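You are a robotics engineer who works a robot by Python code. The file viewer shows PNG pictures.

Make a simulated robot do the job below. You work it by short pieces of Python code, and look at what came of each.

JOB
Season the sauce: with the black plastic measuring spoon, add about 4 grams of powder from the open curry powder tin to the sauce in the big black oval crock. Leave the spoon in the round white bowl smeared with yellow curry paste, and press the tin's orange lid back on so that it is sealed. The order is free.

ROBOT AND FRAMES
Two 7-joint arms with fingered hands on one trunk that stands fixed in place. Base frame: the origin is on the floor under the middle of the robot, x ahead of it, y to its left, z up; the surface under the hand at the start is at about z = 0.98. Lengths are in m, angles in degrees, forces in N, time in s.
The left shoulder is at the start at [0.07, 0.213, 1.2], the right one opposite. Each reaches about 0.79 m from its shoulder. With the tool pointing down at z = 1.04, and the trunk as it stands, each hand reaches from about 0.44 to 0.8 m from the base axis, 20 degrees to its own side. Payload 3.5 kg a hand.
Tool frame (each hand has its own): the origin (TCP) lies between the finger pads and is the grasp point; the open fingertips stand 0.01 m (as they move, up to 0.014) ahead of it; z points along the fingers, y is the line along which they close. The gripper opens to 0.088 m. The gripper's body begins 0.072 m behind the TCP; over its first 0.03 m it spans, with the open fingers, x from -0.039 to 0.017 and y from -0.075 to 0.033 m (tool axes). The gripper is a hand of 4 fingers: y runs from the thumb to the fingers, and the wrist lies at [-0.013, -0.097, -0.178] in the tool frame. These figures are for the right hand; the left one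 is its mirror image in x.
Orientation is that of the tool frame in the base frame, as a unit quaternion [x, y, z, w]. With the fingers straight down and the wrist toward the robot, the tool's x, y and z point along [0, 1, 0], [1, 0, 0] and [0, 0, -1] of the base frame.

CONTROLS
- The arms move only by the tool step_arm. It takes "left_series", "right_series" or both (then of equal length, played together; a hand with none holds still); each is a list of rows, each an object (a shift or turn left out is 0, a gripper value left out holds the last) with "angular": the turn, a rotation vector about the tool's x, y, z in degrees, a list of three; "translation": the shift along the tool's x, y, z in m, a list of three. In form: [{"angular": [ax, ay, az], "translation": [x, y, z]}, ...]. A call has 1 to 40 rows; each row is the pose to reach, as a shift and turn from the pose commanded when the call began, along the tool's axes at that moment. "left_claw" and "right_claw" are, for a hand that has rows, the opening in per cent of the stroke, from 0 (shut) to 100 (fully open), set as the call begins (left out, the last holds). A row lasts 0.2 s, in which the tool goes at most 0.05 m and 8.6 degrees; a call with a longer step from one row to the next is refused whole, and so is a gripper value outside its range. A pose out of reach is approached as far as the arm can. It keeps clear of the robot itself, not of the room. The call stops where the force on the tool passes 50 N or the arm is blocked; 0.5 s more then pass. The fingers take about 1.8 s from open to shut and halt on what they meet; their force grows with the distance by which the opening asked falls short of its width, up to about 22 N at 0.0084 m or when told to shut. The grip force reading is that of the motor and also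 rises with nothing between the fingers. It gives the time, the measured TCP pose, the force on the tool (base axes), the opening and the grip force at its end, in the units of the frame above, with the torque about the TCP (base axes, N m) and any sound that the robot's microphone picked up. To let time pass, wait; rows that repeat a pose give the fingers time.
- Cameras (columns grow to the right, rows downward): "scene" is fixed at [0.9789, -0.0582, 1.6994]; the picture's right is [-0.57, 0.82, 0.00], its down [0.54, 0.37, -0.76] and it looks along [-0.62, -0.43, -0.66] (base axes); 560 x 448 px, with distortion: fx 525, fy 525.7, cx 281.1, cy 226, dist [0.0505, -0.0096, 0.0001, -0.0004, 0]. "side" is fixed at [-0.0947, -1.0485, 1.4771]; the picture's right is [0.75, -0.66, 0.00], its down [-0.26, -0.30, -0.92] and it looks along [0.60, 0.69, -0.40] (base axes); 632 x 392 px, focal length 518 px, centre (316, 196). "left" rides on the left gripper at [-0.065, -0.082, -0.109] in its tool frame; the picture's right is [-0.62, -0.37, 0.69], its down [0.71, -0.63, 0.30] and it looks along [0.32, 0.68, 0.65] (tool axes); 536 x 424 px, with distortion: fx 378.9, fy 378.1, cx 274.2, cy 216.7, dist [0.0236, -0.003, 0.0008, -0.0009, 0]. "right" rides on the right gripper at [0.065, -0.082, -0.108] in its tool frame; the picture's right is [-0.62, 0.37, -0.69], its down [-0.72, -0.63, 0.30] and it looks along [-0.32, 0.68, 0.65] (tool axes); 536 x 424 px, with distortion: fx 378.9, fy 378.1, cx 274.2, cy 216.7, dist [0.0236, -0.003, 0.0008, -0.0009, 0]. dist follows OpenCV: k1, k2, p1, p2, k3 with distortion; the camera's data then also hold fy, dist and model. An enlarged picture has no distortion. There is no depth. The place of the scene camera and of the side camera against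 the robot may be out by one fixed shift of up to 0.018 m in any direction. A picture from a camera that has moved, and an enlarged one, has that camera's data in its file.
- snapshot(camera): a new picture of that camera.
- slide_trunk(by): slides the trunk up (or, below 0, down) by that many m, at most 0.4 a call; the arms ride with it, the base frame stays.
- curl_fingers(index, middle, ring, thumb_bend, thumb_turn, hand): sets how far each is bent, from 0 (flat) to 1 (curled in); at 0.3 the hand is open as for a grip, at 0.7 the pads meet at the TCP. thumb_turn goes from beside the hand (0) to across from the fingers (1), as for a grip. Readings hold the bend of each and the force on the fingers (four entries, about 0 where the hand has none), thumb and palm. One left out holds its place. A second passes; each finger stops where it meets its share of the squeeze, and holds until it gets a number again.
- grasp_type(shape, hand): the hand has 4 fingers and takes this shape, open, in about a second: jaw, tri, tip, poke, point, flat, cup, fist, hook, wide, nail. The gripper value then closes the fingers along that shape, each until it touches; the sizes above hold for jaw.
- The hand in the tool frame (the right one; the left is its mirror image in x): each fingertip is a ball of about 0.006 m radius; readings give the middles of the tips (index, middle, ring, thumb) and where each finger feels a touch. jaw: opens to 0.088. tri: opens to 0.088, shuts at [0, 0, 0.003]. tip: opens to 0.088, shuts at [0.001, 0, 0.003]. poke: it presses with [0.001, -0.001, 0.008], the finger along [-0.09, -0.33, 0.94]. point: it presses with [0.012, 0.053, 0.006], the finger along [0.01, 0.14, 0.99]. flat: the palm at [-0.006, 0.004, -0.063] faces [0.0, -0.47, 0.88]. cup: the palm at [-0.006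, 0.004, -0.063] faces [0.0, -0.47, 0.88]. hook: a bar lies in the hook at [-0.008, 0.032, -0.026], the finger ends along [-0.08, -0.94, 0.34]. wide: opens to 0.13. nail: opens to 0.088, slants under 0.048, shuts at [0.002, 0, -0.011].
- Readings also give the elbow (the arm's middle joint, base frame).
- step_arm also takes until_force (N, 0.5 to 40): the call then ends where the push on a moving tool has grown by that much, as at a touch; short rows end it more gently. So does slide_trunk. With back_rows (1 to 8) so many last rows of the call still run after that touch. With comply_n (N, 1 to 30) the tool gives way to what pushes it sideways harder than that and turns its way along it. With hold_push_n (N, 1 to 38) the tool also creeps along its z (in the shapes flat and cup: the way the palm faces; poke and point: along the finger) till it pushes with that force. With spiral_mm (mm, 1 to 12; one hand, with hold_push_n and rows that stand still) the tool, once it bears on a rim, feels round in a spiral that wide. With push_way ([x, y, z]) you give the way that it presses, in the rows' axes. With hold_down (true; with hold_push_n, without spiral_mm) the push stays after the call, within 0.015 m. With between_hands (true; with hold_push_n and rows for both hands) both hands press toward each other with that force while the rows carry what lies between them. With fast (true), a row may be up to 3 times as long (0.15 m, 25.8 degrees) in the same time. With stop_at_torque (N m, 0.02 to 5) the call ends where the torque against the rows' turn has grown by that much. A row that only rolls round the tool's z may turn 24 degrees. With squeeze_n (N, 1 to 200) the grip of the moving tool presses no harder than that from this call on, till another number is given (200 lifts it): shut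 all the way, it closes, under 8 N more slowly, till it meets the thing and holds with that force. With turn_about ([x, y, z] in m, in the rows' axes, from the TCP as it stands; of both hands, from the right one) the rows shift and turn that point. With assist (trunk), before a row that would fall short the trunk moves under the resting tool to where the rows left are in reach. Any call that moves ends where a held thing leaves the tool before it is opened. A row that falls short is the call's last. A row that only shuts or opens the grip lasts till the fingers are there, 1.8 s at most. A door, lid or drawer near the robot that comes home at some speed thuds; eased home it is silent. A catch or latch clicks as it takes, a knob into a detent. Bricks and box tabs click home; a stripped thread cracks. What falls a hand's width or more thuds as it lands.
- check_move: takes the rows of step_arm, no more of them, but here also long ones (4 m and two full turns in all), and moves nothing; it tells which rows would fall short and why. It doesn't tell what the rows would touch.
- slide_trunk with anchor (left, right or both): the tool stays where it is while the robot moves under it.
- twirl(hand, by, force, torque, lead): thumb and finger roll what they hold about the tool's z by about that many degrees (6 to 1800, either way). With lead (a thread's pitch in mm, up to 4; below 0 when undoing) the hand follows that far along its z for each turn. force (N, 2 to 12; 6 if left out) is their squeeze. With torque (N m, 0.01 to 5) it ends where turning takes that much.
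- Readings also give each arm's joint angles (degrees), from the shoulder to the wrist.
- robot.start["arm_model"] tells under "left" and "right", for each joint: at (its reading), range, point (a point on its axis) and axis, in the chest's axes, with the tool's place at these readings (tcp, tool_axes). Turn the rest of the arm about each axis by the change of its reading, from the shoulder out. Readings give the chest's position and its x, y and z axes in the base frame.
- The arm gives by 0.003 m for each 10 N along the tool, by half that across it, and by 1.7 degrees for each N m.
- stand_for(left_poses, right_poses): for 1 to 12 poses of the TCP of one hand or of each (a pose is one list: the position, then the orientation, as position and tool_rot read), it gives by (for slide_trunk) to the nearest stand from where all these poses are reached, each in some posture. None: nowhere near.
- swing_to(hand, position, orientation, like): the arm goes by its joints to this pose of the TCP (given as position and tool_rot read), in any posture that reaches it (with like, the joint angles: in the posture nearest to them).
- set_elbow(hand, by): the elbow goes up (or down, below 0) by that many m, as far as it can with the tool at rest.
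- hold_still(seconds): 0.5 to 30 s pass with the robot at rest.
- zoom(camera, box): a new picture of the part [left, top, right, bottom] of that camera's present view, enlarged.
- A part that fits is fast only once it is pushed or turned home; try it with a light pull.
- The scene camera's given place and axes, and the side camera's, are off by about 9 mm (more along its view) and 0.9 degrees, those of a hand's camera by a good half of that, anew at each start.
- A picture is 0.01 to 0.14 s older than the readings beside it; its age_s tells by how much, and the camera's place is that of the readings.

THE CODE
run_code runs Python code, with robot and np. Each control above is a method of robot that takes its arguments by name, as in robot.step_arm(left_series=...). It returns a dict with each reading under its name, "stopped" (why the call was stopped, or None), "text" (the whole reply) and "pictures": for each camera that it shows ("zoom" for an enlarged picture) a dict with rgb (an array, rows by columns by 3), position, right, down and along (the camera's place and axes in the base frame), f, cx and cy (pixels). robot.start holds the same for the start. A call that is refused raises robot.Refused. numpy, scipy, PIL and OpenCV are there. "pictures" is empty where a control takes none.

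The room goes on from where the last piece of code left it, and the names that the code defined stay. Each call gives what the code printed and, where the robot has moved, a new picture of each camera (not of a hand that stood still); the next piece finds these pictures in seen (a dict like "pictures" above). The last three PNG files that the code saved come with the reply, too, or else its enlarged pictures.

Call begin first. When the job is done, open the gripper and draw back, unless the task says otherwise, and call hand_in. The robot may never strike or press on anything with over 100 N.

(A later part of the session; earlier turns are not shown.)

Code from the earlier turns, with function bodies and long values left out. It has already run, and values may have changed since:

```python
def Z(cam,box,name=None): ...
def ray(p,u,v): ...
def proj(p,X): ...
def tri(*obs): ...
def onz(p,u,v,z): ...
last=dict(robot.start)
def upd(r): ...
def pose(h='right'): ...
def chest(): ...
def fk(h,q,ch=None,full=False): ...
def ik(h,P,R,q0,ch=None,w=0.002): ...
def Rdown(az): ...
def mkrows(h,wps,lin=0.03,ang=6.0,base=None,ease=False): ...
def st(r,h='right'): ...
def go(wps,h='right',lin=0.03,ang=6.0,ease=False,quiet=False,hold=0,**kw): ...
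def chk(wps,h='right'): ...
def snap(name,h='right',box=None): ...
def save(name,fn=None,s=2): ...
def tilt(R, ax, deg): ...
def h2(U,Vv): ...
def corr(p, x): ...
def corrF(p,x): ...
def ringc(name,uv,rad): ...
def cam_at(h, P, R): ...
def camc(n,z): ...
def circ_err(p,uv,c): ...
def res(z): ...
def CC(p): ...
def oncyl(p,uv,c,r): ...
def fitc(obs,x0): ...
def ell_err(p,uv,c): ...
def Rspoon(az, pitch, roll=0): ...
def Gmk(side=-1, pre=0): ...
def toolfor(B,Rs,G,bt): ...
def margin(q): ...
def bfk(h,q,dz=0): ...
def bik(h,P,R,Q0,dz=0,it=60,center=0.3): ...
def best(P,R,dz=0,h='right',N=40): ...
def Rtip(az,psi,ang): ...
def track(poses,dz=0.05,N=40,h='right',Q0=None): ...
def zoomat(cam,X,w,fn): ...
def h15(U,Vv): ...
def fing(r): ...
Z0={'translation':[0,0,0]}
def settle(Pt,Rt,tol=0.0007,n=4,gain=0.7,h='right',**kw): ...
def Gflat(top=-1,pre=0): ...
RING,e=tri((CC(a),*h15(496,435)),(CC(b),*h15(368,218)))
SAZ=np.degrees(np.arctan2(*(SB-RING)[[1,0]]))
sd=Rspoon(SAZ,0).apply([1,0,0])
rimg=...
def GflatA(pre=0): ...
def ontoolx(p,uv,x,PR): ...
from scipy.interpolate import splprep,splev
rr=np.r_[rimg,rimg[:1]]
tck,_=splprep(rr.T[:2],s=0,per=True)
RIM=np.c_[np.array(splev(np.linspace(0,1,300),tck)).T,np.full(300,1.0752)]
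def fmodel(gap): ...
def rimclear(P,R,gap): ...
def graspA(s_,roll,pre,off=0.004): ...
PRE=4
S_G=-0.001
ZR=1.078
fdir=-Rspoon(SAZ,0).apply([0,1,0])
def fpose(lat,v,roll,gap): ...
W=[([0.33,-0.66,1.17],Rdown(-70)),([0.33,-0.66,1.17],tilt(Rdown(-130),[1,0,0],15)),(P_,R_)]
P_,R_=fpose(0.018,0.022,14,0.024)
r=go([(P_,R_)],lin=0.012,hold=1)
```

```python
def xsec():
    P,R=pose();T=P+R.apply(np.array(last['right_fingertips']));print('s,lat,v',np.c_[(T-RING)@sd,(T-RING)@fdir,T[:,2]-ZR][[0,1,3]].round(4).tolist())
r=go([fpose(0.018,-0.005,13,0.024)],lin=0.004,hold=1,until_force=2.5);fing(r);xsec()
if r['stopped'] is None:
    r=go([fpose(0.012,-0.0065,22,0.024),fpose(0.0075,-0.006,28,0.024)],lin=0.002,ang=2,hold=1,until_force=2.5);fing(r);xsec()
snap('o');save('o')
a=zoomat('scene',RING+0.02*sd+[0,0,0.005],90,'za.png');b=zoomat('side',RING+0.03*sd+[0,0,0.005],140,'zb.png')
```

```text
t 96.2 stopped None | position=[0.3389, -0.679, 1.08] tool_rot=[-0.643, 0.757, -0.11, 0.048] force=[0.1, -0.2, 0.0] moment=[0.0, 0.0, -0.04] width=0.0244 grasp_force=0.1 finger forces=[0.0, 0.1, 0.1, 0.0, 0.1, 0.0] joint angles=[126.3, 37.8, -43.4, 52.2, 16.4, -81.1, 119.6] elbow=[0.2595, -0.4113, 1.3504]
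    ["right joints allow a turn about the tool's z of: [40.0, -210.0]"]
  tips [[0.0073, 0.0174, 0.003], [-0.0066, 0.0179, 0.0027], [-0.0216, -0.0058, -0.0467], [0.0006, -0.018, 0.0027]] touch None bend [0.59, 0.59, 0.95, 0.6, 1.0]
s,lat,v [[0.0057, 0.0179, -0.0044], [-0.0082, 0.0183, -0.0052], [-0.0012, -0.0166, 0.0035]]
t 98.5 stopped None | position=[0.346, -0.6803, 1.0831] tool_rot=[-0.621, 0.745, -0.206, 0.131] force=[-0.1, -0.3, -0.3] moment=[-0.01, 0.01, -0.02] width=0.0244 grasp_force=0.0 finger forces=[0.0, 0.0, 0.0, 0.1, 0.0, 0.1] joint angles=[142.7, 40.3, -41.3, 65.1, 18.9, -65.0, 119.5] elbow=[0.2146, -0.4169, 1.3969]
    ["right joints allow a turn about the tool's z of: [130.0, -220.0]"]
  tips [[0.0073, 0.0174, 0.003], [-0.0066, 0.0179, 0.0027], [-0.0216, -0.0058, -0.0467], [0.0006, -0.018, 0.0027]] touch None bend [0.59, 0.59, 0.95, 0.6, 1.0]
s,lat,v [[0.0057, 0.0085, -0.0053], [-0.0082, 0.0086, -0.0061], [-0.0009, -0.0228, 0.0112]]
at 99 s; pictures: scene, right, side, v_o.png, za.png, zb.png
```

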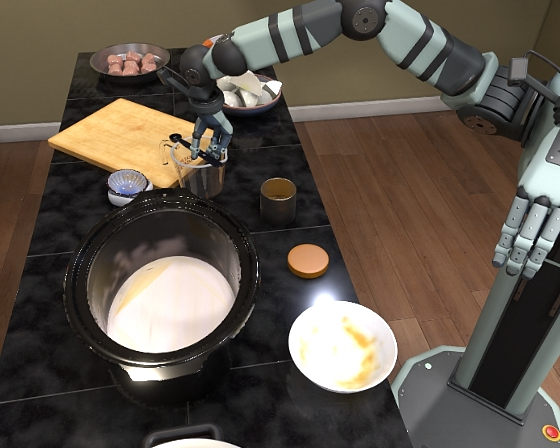

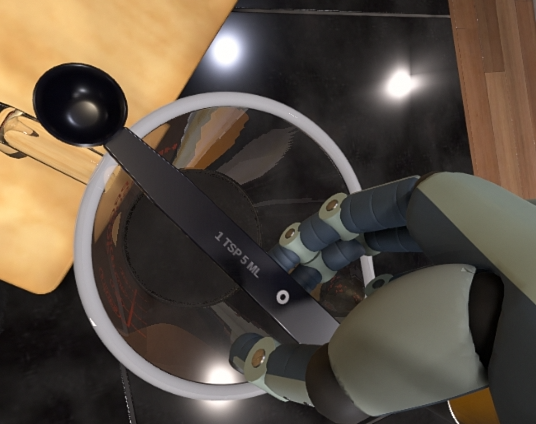

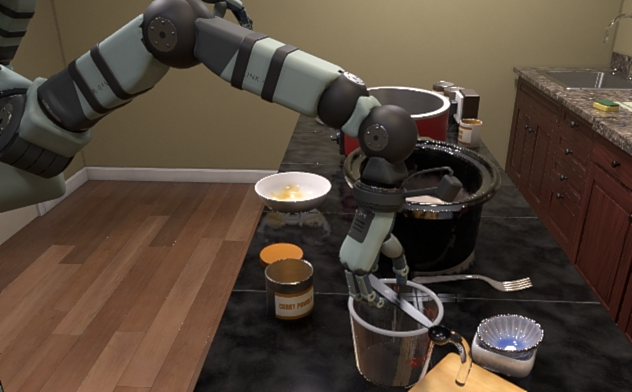

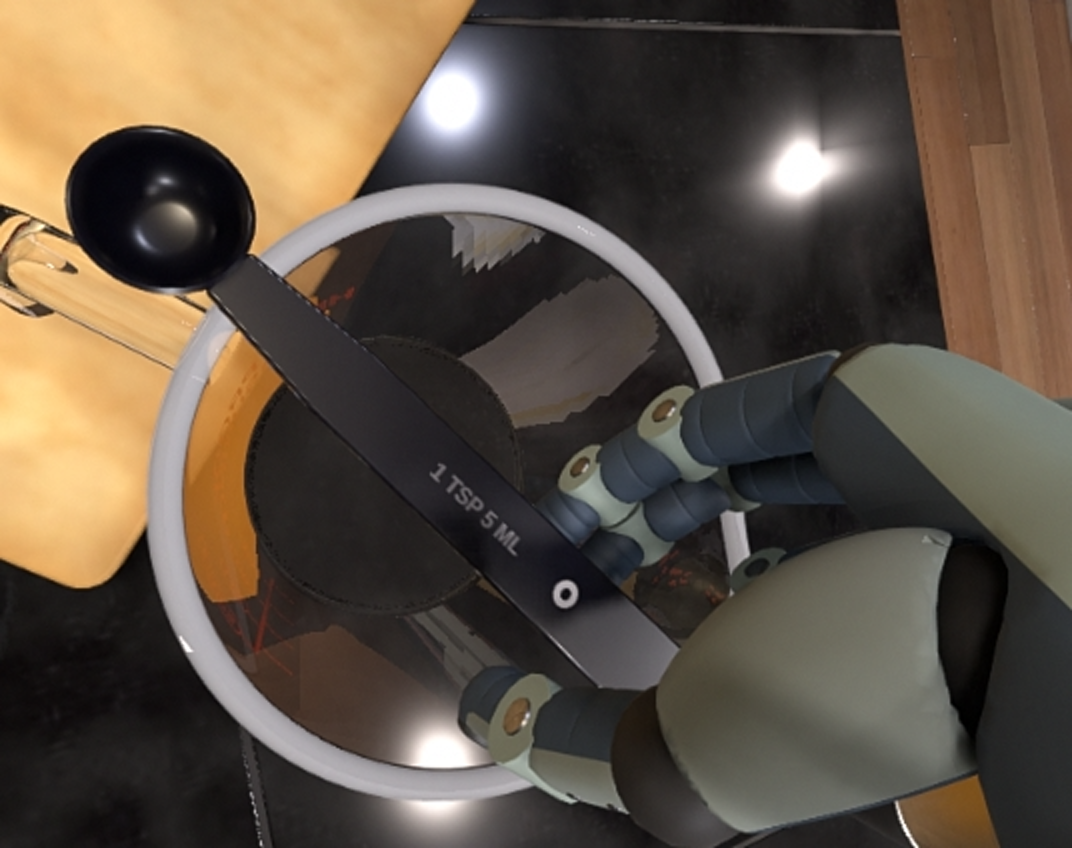

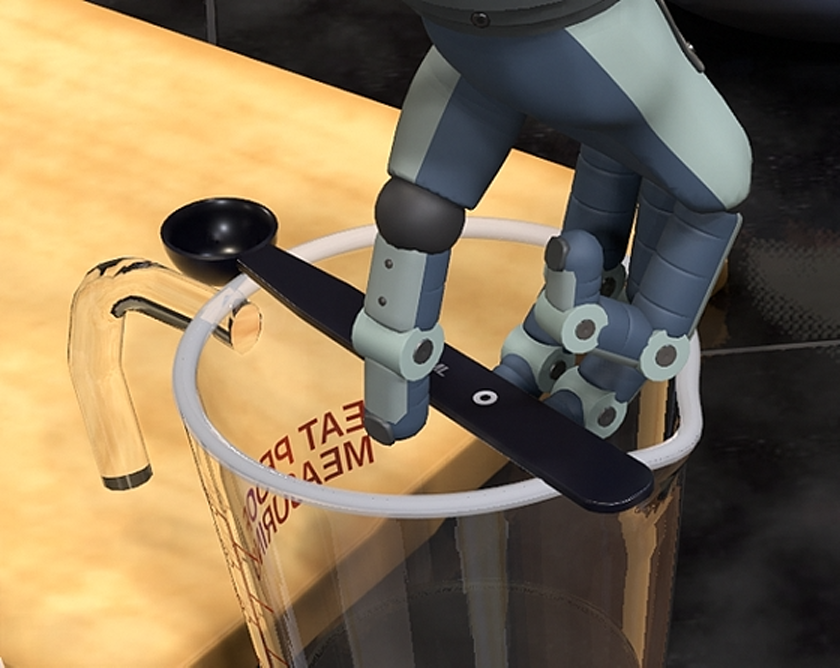

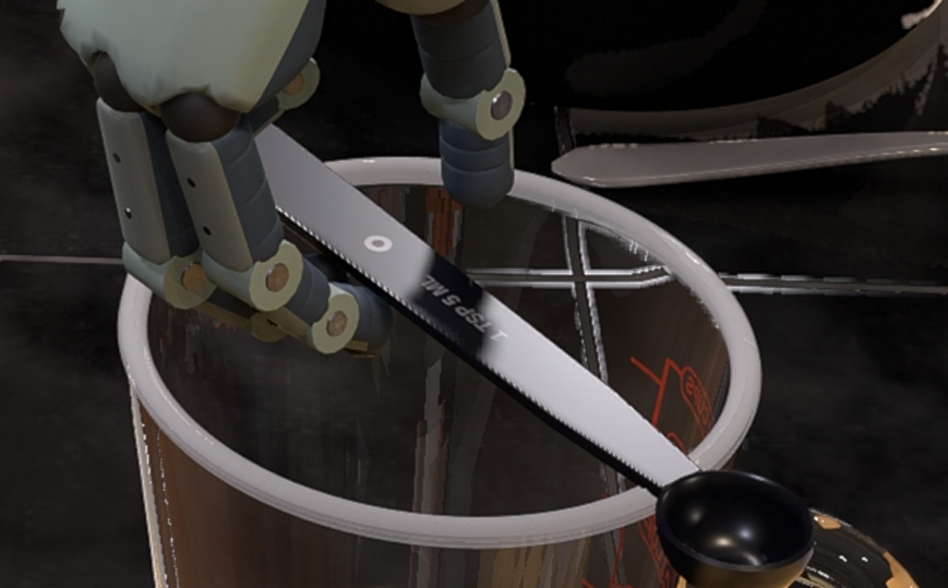

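```python
r=go([fpose(0.0045,-0.0045,32,0.024),fpose(0.0035,0.0005,40,0.024)],lin=0.0015,ang=2,hold=1,until_force=2.5);fing(r);xsec()
snap('o');save('o')
a=zoomat('scene',RING+0.02*sd+[0,0,0.005],90,'za.png');b=zoomat('side',RING+0.03*sd+[0,0,0.005],140,'zb.png')
```

```text
t 100.9 stopped None | position=[0.3505, -0.6829, 1.0929] tool_rot=[-0.601, 0.723, -0.279, 0.196] force=[-0.5, -0.6, 0.7] moment=[0.01, 0.01, -0.01] width=0.0244 grasp_force=0.1 finger forces=[0.0, 0.0, 0.0, 0.1, 0.1, 0.1] joint angles=[157.1, 42.6, -43.3, 74.5, 18.4, -53.3, 118.7] elbow=[0.1679, -0.4293, 1.4199]
    ["right joints allow a turn about the tool's z of: [120.0, -210.0]"]
  tips [[0.0073, 0.0174, 0.003], [-0.0066, 0.0179, 0.0027], [-0.0216, -0.0058, -0.0467], [0.0006, -0.018, 0.0027]] touch None bend [0.59, 0.59, 0.95, 0.6, 1.0]
s,lat,v [[0.0076, 0.0012, 0.0019], [-0.0063, 0.0012, 0.001], [0.0009, -0.0261, 0.0244]]
at 101 s; pictures: scene, right, side, v_o.png, za.png, zb.png
```

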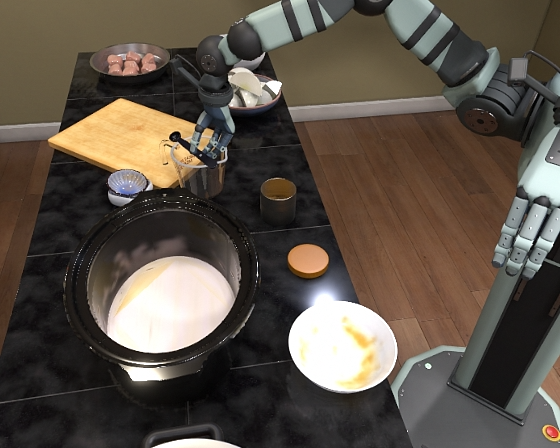

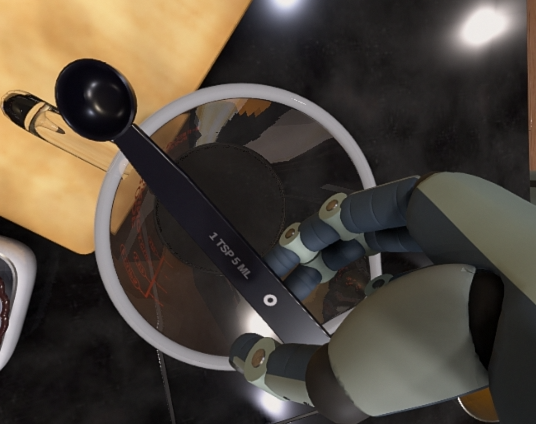

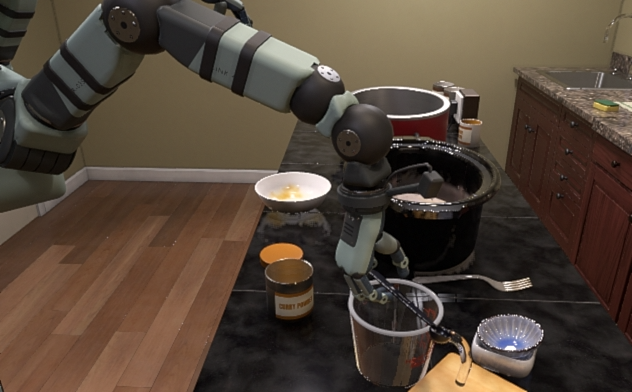

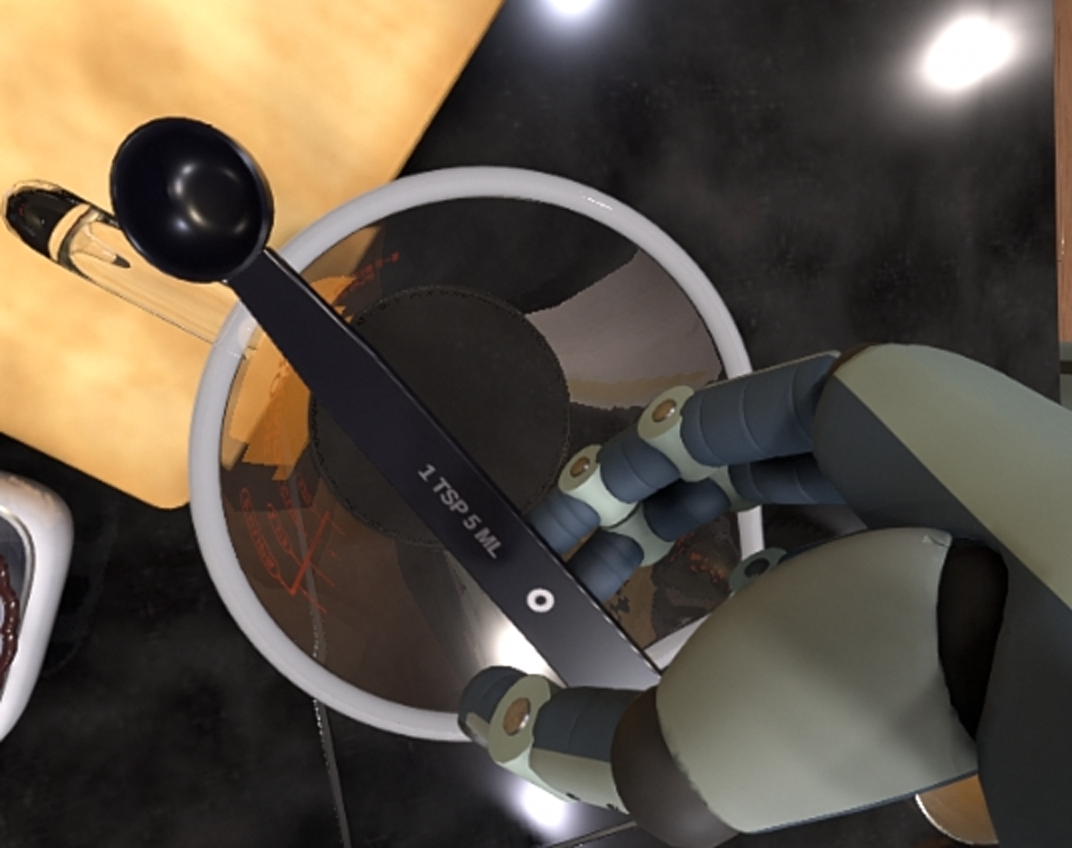

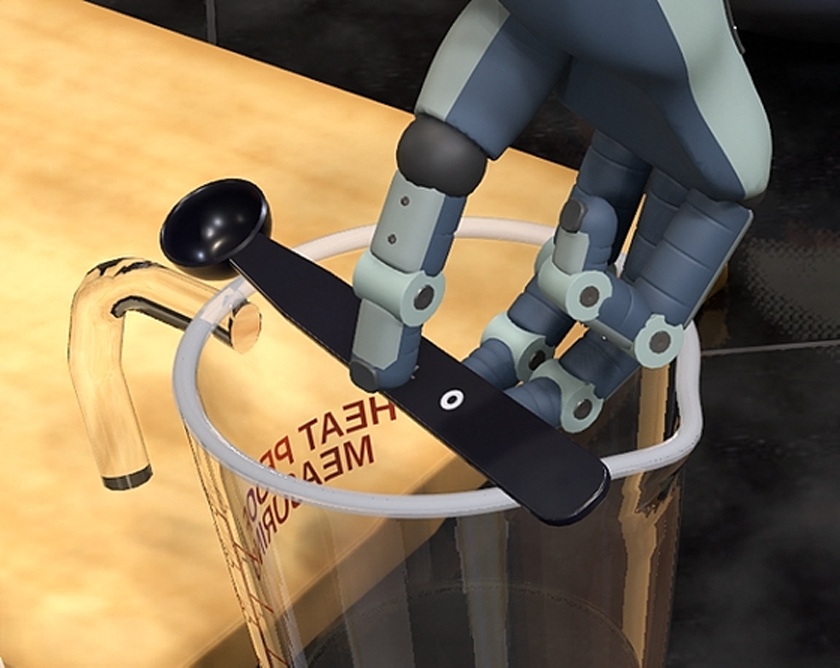

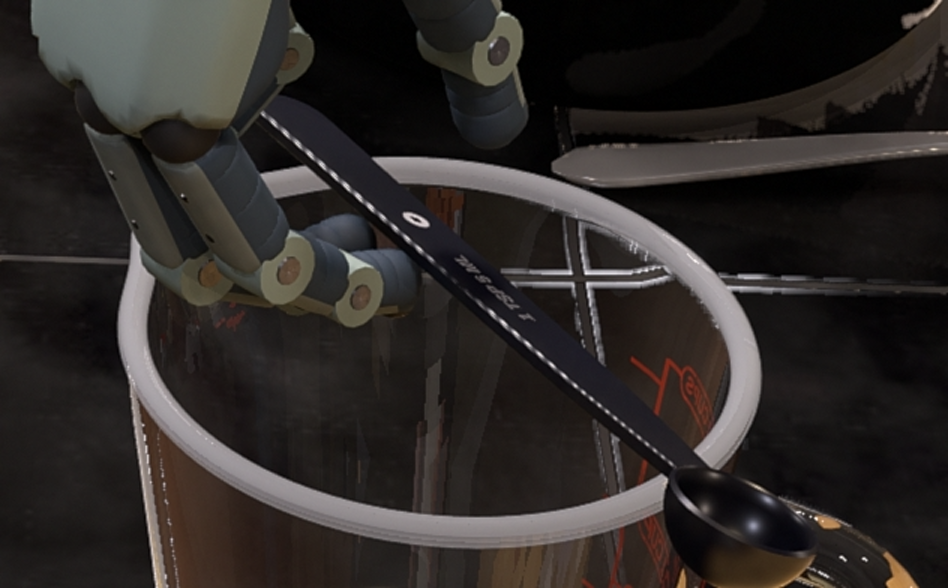

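```python
P,R=pose()
X,e=tri((CC(a),*h15(452,399)),(CC(b),*h15(416,219)),(CC('o'),*h2(540,600)));print('ring',X,e,'s,lat,v',(X-RING)@sd,(X-RING)@fdir,X[2]-ZR,'tool',R.inv().apply(X-P))
X,e=tri((CC(a),*h15(219,222)),(CC(b),*h15(742,510)),(CC('o'),*h2(192,200)));print('bowl',X,e,'s,lat,v',(X-RING)@sd,(X-RING)@fdir,X[2]-ZR,'tool',R.inv().apply(X-P))
```

```text
ring [ 0.3489 -0.6835  1.0842] [0.0001, 0.0002, 0.0002] s,lat,v 0.0009681884563099138 -0.009034727094502083 0.006203014188061351 tool [0.0005 0.0067 0.0058]
bowl [ 0.3248 -0.7776  1.0825] [0.0009, 0.0005, 0.0005] s,lat,v 0.09769032586315836 -0.00020257412936935715 0.004516211187929109 tool [0.0973 0.0146 0.008 ]
at 101 s; pictures: none, as the robot has not moved
```

```python
seq=[(0.001,-0.0075,34),(-0.004,-0.008,37),(-0.0045,-0.004,38),(-0.005,0.0,40)]
for s_ in seq: print(s_,rimclear(*fpose(*s_,0.024),0.024))
r=go([fpose(*s_,0.024) for s_ in seq[:2]],lin=0.002,ang=2,hold=2,until_force=2.5);fing(r);xsec()
snap('o');save('o')
a=zoomat('scene',RING+0.02*sd+[0,0,0.005],90,'za.png');b=zoomat('side',RING+0.03*sd+[0,0,0.005],140,'zb.png')
```

```text
(0.001, -0.0075, 34) {'index': 0.0207, 'middle': 0.0006, 'ring': 0.0097, 'thumb': 0.0115}
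(-0.004, -0.008, 37) {'index': 0.0223, 'middle': 0.0027, 'ring': 0.0093, 'thumb': 0.0104}
(-0.0045, -0.004, 38) {'index': 0.0241, 'middle': 0.0042, 'ring': 0.012, 'thumb': 0.0142}
(-0.005, 0.0, 40) {'index': 0.0257, 'middle': 0.0057, 'ring': 0.0147, 'thumb': 0.0187}
t 103.3 stopped None | position=[0.3559, -0.6827, 1.0836] tool_rot=[-0.606, 0.728, -0.263, 0.181] force=[-0.3, -0.6, -0.6] mean force=[0.05, -0.39, -0.19] moment=[-0.01, 0.04, 0.01] width=0.0244 grasp_force=0.1 finger forces=[0.0, 0.1, 0.1, 0.0, 0.1, 0.0] joint angles=[152.0, 42.8, -40.9, 71.3, 19.0, -55.5, 119.3] elbow=[0.1849, -0.4264, 1.4089]
    ["right joints allow a turn about the tool's z of: [130.0, -360.0]"]
  tips [[0.0073, 0.0174, 0.003], [-0.0066, 0.0179, 0.0027], [-0.0216, -0.0058, -0.0467], [0.0006, -0.018, 0.0027]] touch None bend [0.59, 0.59, 0.95, 0.6, 1.0]
s,lat,v [[0.0065, -0.0035, -0.0069], [-0.0073, -0.0035, -0.0077], [-0.0002, -0.0318, 0.0143]]
at 103 s; pictures: scene, right, side, v_o.png, za.png, zb.png
```

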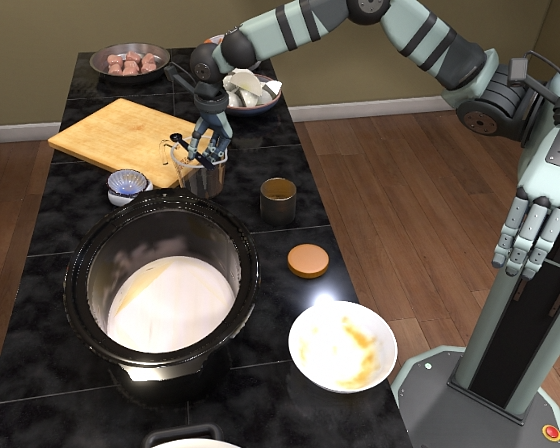

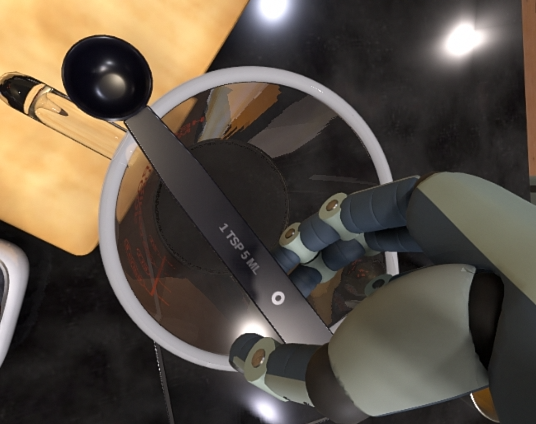

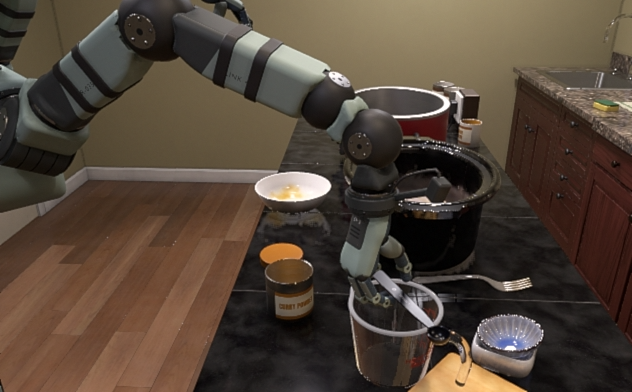

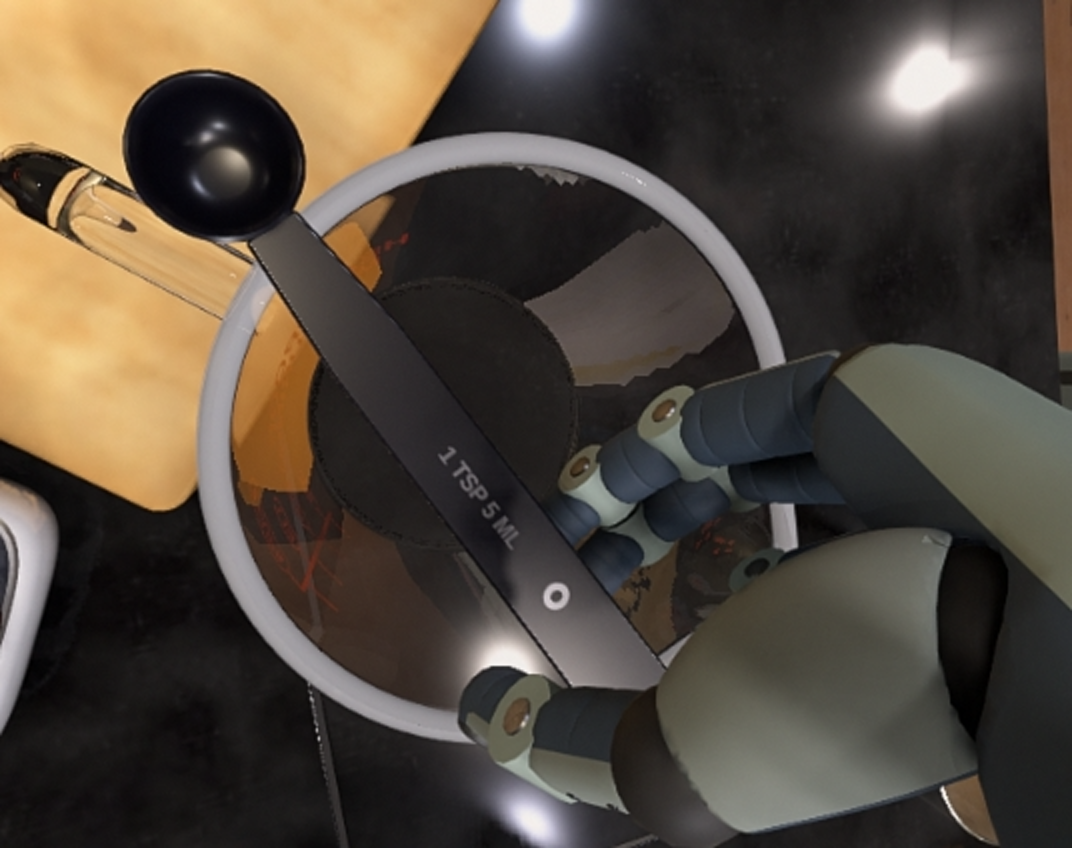

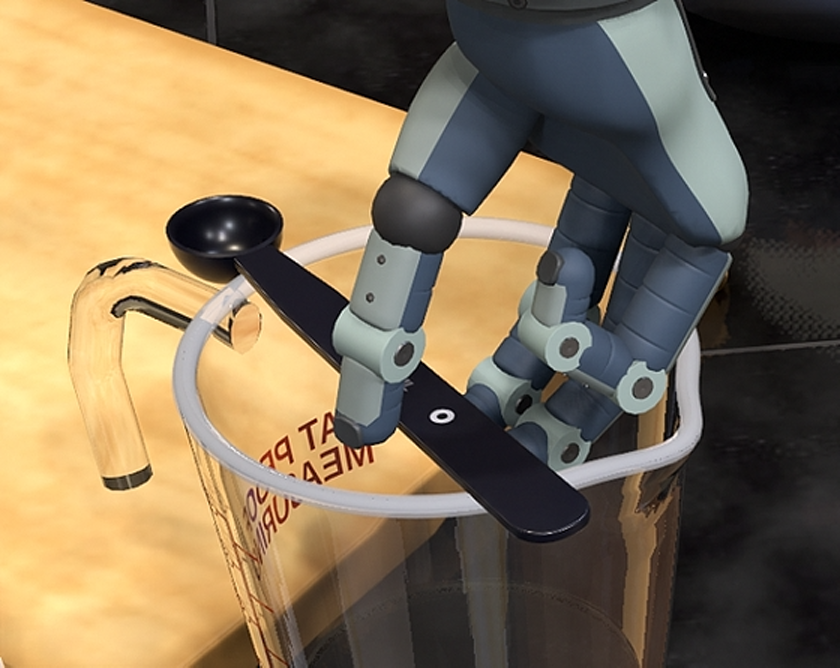

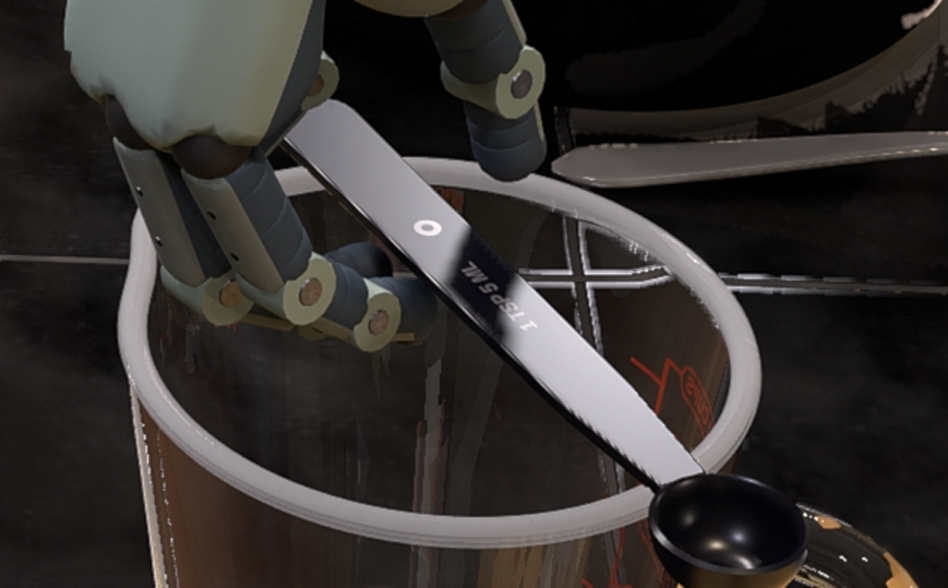

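```python
RING0=RING.copy();SAZ0=SAZ
X,e=tri((CC(a),*h15(442,415)),(CC(b),*h15(427,228)),(CC('o'),*h2(556,596)));print('ring',X,e,'s,lat,v',(X-RING)@sd,(X-RING)@fdir,X[2]-ZR)
X2,e=tri((CC(a),*h15(224,223)),(CC(b),*h15(728,514)),(CC('o'),*h2(214,156)));print('bowl',X2,e)
RING=X;SB=X2;SAZ=np.degrees(np.arctan2(*(SB-RING)[[1,0]]));print(SAZ);sd=Rspoon(SAZ,0).apply([1,0,0]);fdir=-Rspoon(SAZ,0).apply([0,1,0])
xsec()
S_G=-0.002
for s_ in [(0.007,-0.009,38),(0.004,-0.009,42),(0.004,-0.009,46),(0.003,-0.005,46),(0.002,0,46)]: print(s_,rimclear(*fpose(*s_,0.024),0.024))
```

```text
ring [ 0.3527 -0.6836  1.0813] [0.0006, 0.0006, 0.0008] s,lat,v 0.00046557011082855434 -0.012875666448616275 0.003291705824818303
bowl [ 0.3242 -0.7764  1.0817] [0.0006, 0.0005, 0.0011]
-107.07568363979733
s,lat,v [[0.0073, 0.0085, -0.0069], [-0.0064, 0.0104, -0.0077], [-0.0032, -0.0187, 0.0143]]
(0.007, -0.009, 38) {'index': 0.0191, 'middle': 0.0006, 'ring': 0.0048, 'thumb': 0.0099}
(0.004, -0.009, 42) {'index': 0.019, 'middle': 0.0013, 'ring': 0.0033, 'thumb': 0.011}
(0.004, -0.009, 46) {'index': 0.0167, 'middle': -0.0002, 'ring': 0.0021, 'thumb': 0.0132}
(0.003, -0.005, 46) {'index': 0.0196, 'middle': 0.002, 'ring': 0.0054, 'thumb': 0.0164}
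(0.002, 0, 46) {'index': 0.0223, 'middle': 0.0051, 'ring': 0.0098, 'thumb': 0.0207}
at 103 s; pictures: none, as the robot has not moved
```

```python
r=go([fpose(0.008,-0.009,37,0.024),fpose(0.0035,-0.009,40,0.024)],lin=0.002,ang=2,hold=2,until_force=2.5);fing(r);xsec()
settle(*fpose(0.0035,-0.0085,40,0.024));xsec()
r=go([fpose(0.0035,-0.002,44,0.024)],lin=0.0015,ang=2,hold=2,until_force=2.5);fing(r);xsec()
snap('o');save('o')
a=zoomat('scene',RING+0.02*sd+[0,0,0.005],90,'za.png');b=zoomat('side',RING+0.03*sd+[0,0,0.005],140,'zb.png')
```

```text
t 105.2 stopped None | position=[0.3602, -0.6826, 1.0819] tool_rot=[-0.546, 0.763, -0.296, 0.176] force=[0.2, -0.1, -0.2] mean force=[0.17, -0.39, 0.19] moment=[0.03, 0.0, 0.03] width=0.0244 grasp_force=0.1 finger forces=[0.0, 0.4, 0.1, 0.0, 0.1, 0.0] joint angles=[154.6, 44.0, -38.5, 73.1, 22.5, -51.9, 126.1] elbow=[0.1778, -0.4313, 1.4111]
    ["right joints allow a turn about the tool's z of: [110.0, -360.0]"]
  tips [[0.0073, 0.0174, 0.003], [-0.0066, 0.0179, 0.0027], [-0.0216, -0.0058, -0.0467], [0.0006, -0.018, 0.0027]] touch [None, [-0.0133, 0.0429, -0.0318], None, None] bend [0.59, 0.59, 0.95, 0.6, 1.0]
s,lat,v [[0.0043, 0.0049, -0.0092], [-0.0096, 0.0048, -0.0101], [-0.0023, -0.0223, 0.0135]]
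settled err [-0.002  -0.0009 -0.0003] 0.62
s,lat,v [[0.0068, 0.0048, -0.0081], [-0.0071, 0.0048, -0.0089], [-0.0, -0.0221, 0.0148]]
t 109.2 stopped None | position=[0.3607, -0.6815, 1.0913] tool_rot=[-0.541, 0.754, -0.316, 0.198] force=[0.3, -0.2, -0.1] mean force=[-0.14, 0.31, 0.36] moment=[-0.02, 0.01, -0.01] width=0.0244 grasp_force=0.0 finger forces=[0.1, 0.0, 0.1, 0.0, 0.1, 0.1] joint angles=[159.7, 44.4, -39.9, 75.8, 22.1, -49.0, 125.4] elbow=[0.1593, -0.4335, 1.4158]
    ["right joints allow a turn about the tool's z of: [100.0, -360.0]"]
  tips [[0.0073, 0.0174, 0.003], [-0.0066, 0.0179, 0.0027], [-0.0216, -0.0058, -0.0467], [0.0006, -0.018, 0.0027]] touch None bend [0.59, 0.59, 0.95, 0.6, 1.0]
s,lat,v [[0.0031, 0.0039, -0.0006], [-0.0108, 0.0038, -0.0013], [-0.0035, -0.0218, 0.0238]]
at 109 s; pictures: scene, right, side, v_o.png, za.png, zb.png
```

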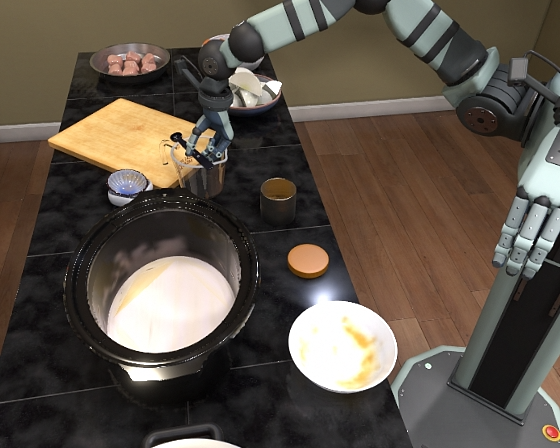

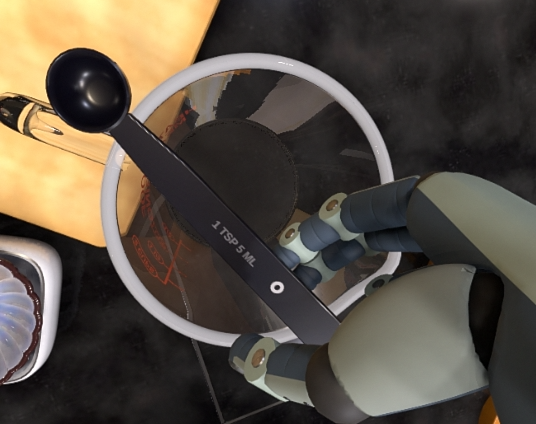

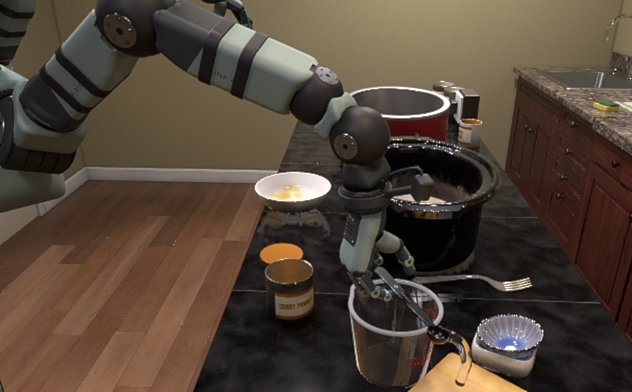

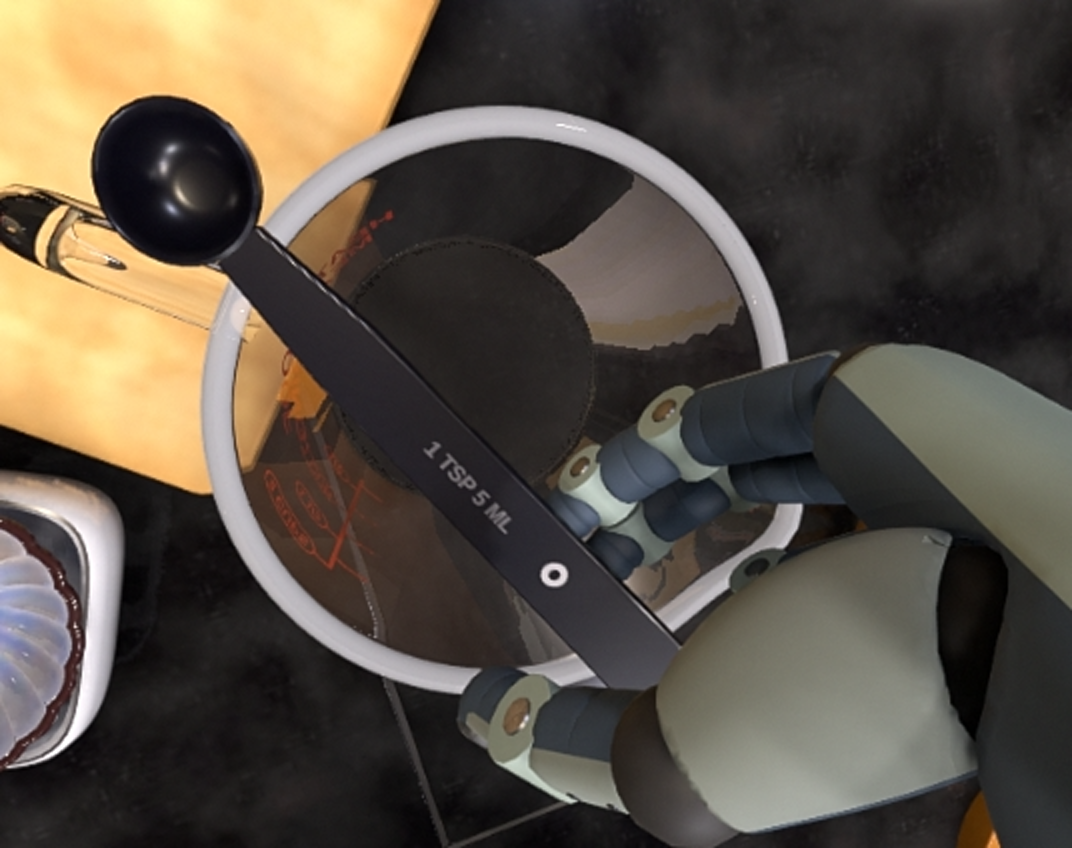

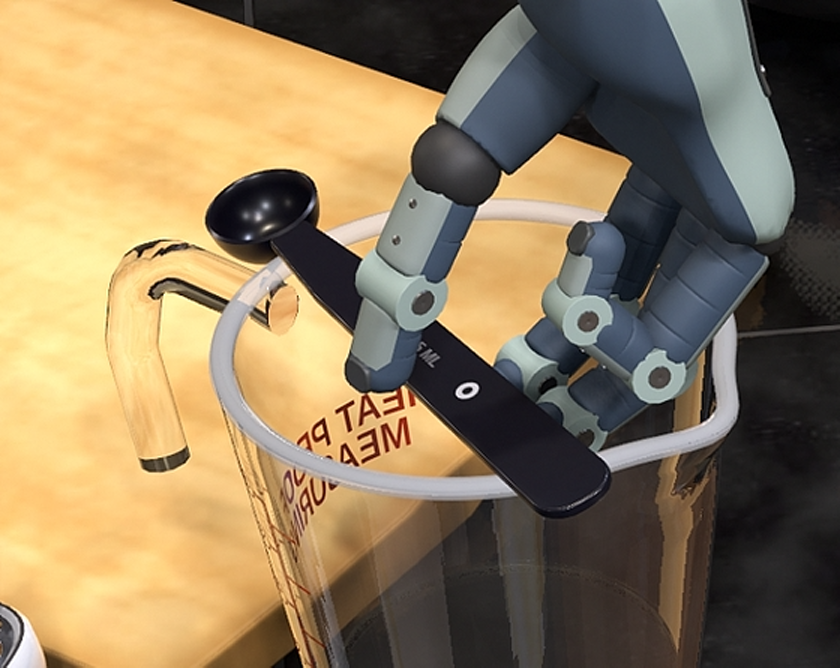

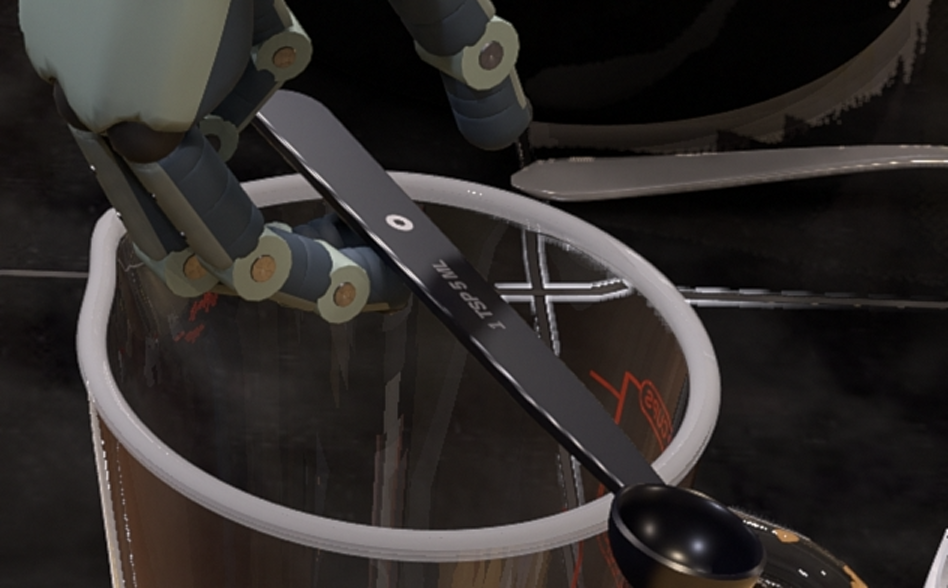

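```python
P,R=pose()
X,e=tri((CC(a),*h15(467,390)),(CC(b),*h15(399,223)),(CC('o'),*h2(554,574)));print('ring',X,e,'s,lat,v',(X-RING)@sd,(X-RING)@fdir,X[2]-ZR,'tool',R.inv().apply(X-P))
r=upd(robot.step_arm(right_series=[{'translation':[0,0.003,0]}]*3,right_claw=19));fing(r);xsec()
r=upd(robot.step_arm(right_series=[{'translation':[0,0.003,0]}]*3,right_claw=11));fing(r);xsec()
snap('o');save('o')
a=zoomat('scene',RING+0.02*sd+[0,0,0.005],90,'za.png');b=zoomat('side',RING+0.03*sd+[0,0,0.005],140,'zb.png')
```

```text
ring [ 0.3551 -0.6846  1.0844] [0.0004, 0.0001, 0.0005] s,lat,v 0.00024151176078326042 -0.0025214487678864987 0.006403297217182136 tool [0.0045 0.008  0.0022]
  tips [[0.0076, 0.0127, 0.0035], [-0.0066, 0.0114, 0.0019], [-0.0212, -0.0059, -0.0483], [0.0012, -0.0078, 0.001]] touch None bend [0.64, 0.65, 0.97, 0.63, 1.0]
s,lat,v [[0.0043, 0.0004, 0.0004], [-0.01, -0.0, 0.0018], [-0.0023, -0.0129, 0.0162]]
  tips [[0.0073, 0.0116, 0.0034], [-0.007, 0.0109, 0.0033], [-0.0206, -0.006, -0.0465], [-0.0001, -0.0104, 0.0024]] touch None bend [0.65, 0.66, 0.95, 0.65, 1.0]
s,lat,v [[0.0046, 0.0025, -0.0001], [-0.0097, 0.0015, -0.0003], [-0.0029, -0.0129, 0.0155]]
at 112 s; pictures: scene, right, side, v_o.png, za.png, zb.png
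```

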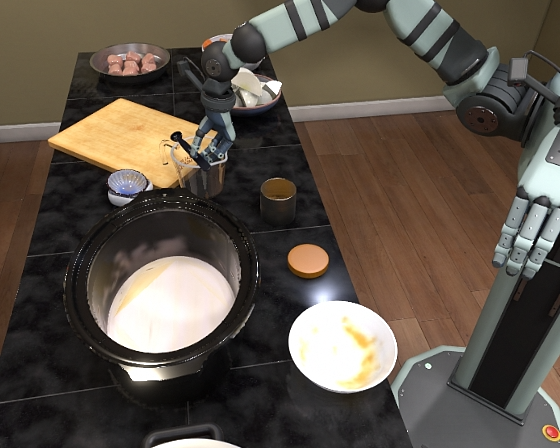

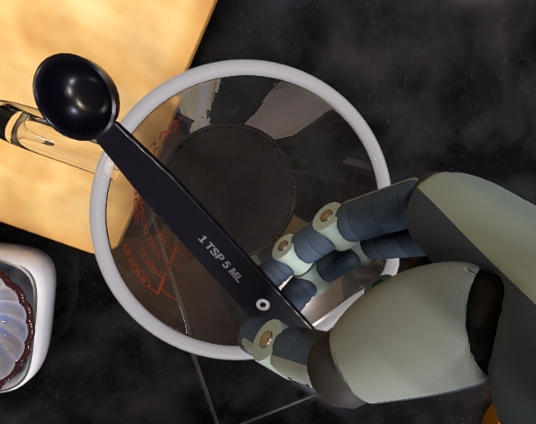

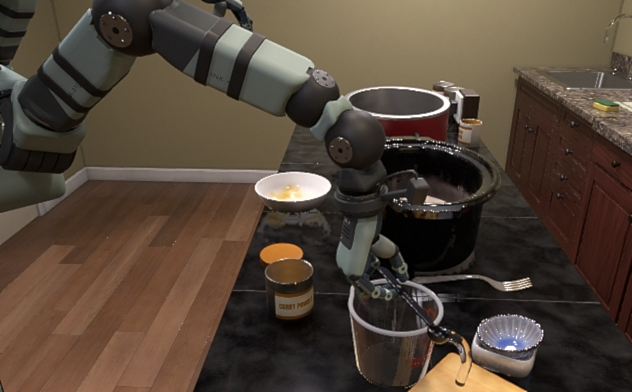

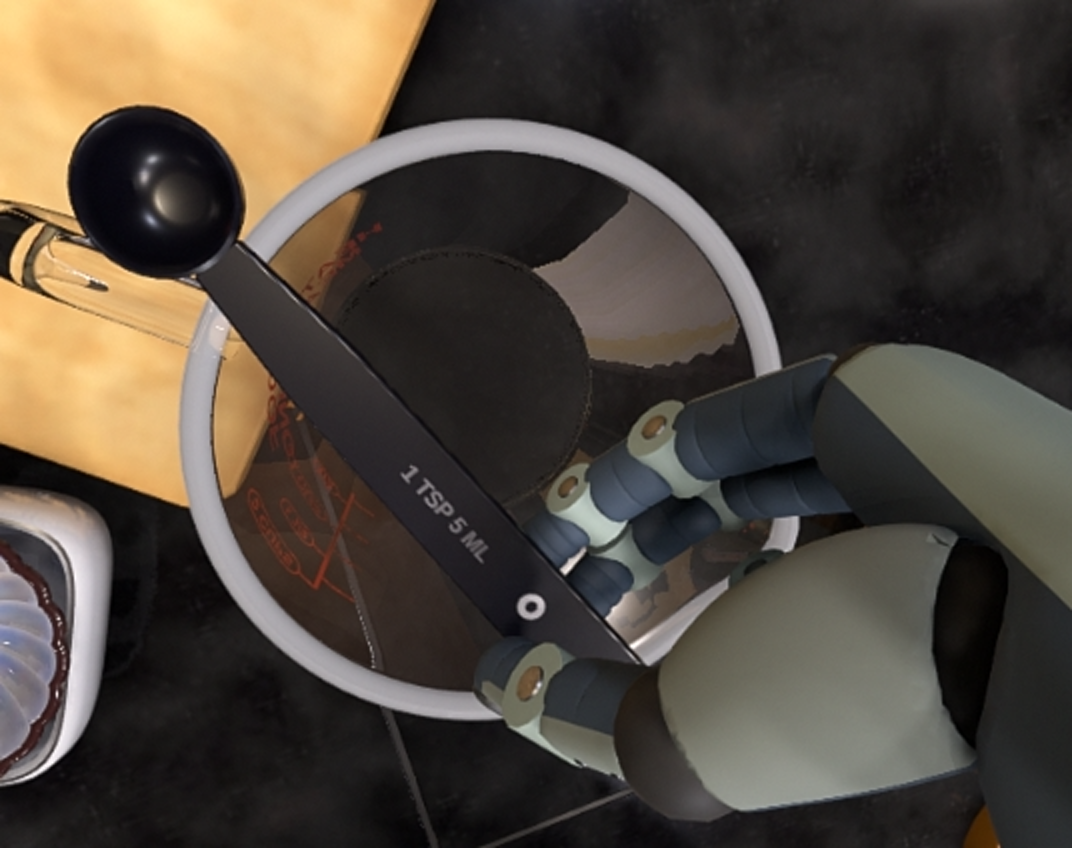

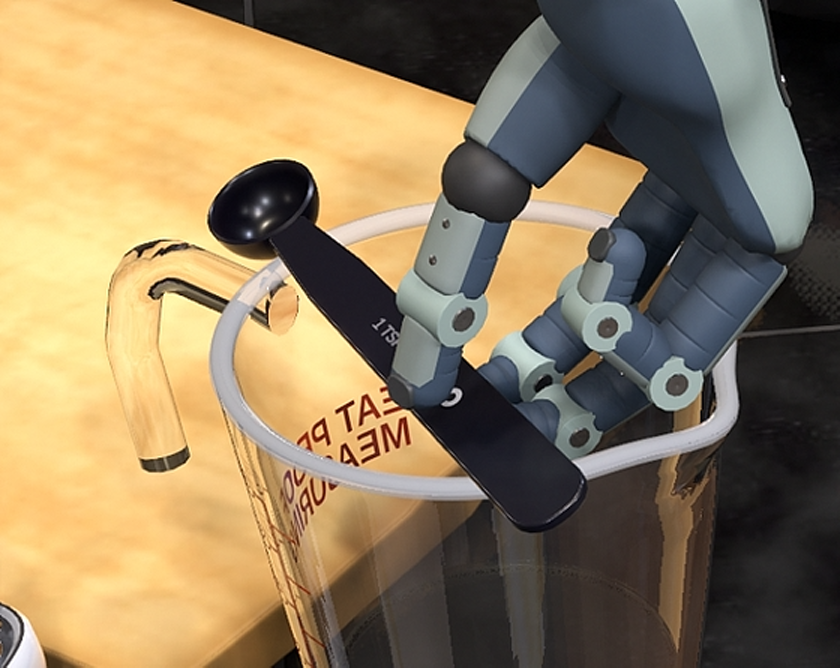

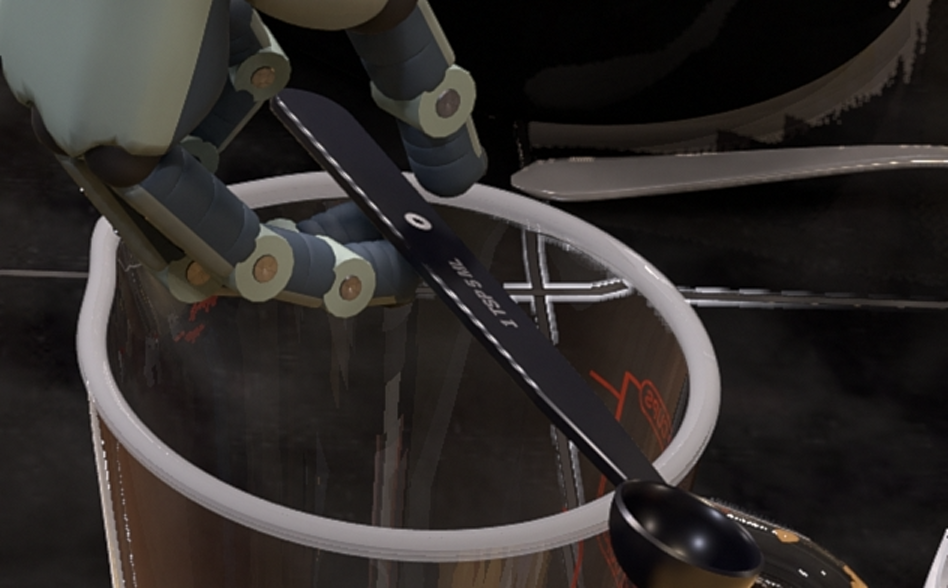

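```python
P,R=pose()
X,e=tri((CC(b),*h15(418,221)),(CC('o'),*h2(531,607)));print('ring',X,e,'tool',R.inv().apply(X-P))
r=upd(robot.step_arm(right_series=[Z0]*8,right_claw=0,squeeze_n=12));st(r);fing(r);xsec()
snap('o');save('o')
a=zoomat('scene',RING+0.02*sd+[0,0,0.005],90,'za.png');b=zoomat('side',RING+0.03*sd+[0,0,0.005],140,'zb.png')
```

```text
ring [ 0.3588 -0.6848  1.0837] [0.0011, 0.0011] tool [0.002  0.0013 0.0049]
t 114.5 stopped None | position=[0.3571, -0.6818, 1.0882] tool_rot=[-0.542, 0.752, -0.319, 0.198] force=[0.5, 0.0, 0.3] mean force=[0.01, -0.04, 0.35] moment=[0.01, -0.03, -0.02] width=0.0 grasp_force=12.1 finger forces=[5.6, 4.9, 0.1, 0.0, 11.1, 0.0] joint angles=[160.9, 44.5, -40.7, 77.6, 22.1, -47.3, 125.2] elbow=[0.1554, -0.432, 1.4198]
    ["right joints allow a turn about the tool's z of: [100.0, -360.0]"]
  tips [[0.0066, 0.0045, 0.0027], [-0.0068, 0.0045, 0.0035], [-0.0212, -0.0039, -0.0555], [0.0001, -0.0063, 0.0024]] touch [[0.0065, 0.0013, 0.0028], [-0.0068, 0.001, 0.002], None, [0.0003, -0.002, 0.003]] bend [0.7, 0.71, 1.0, 0.69, 1.0]
s,lat,v [[0.0038, -0.002, 0.0055], [-0.0096, -0.0031, 0.0042], [-0.0028, -0.0098, 0.0129]]
at 115 s; pictures: scene, right, side, v_o.png, za.png, zb.png
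```

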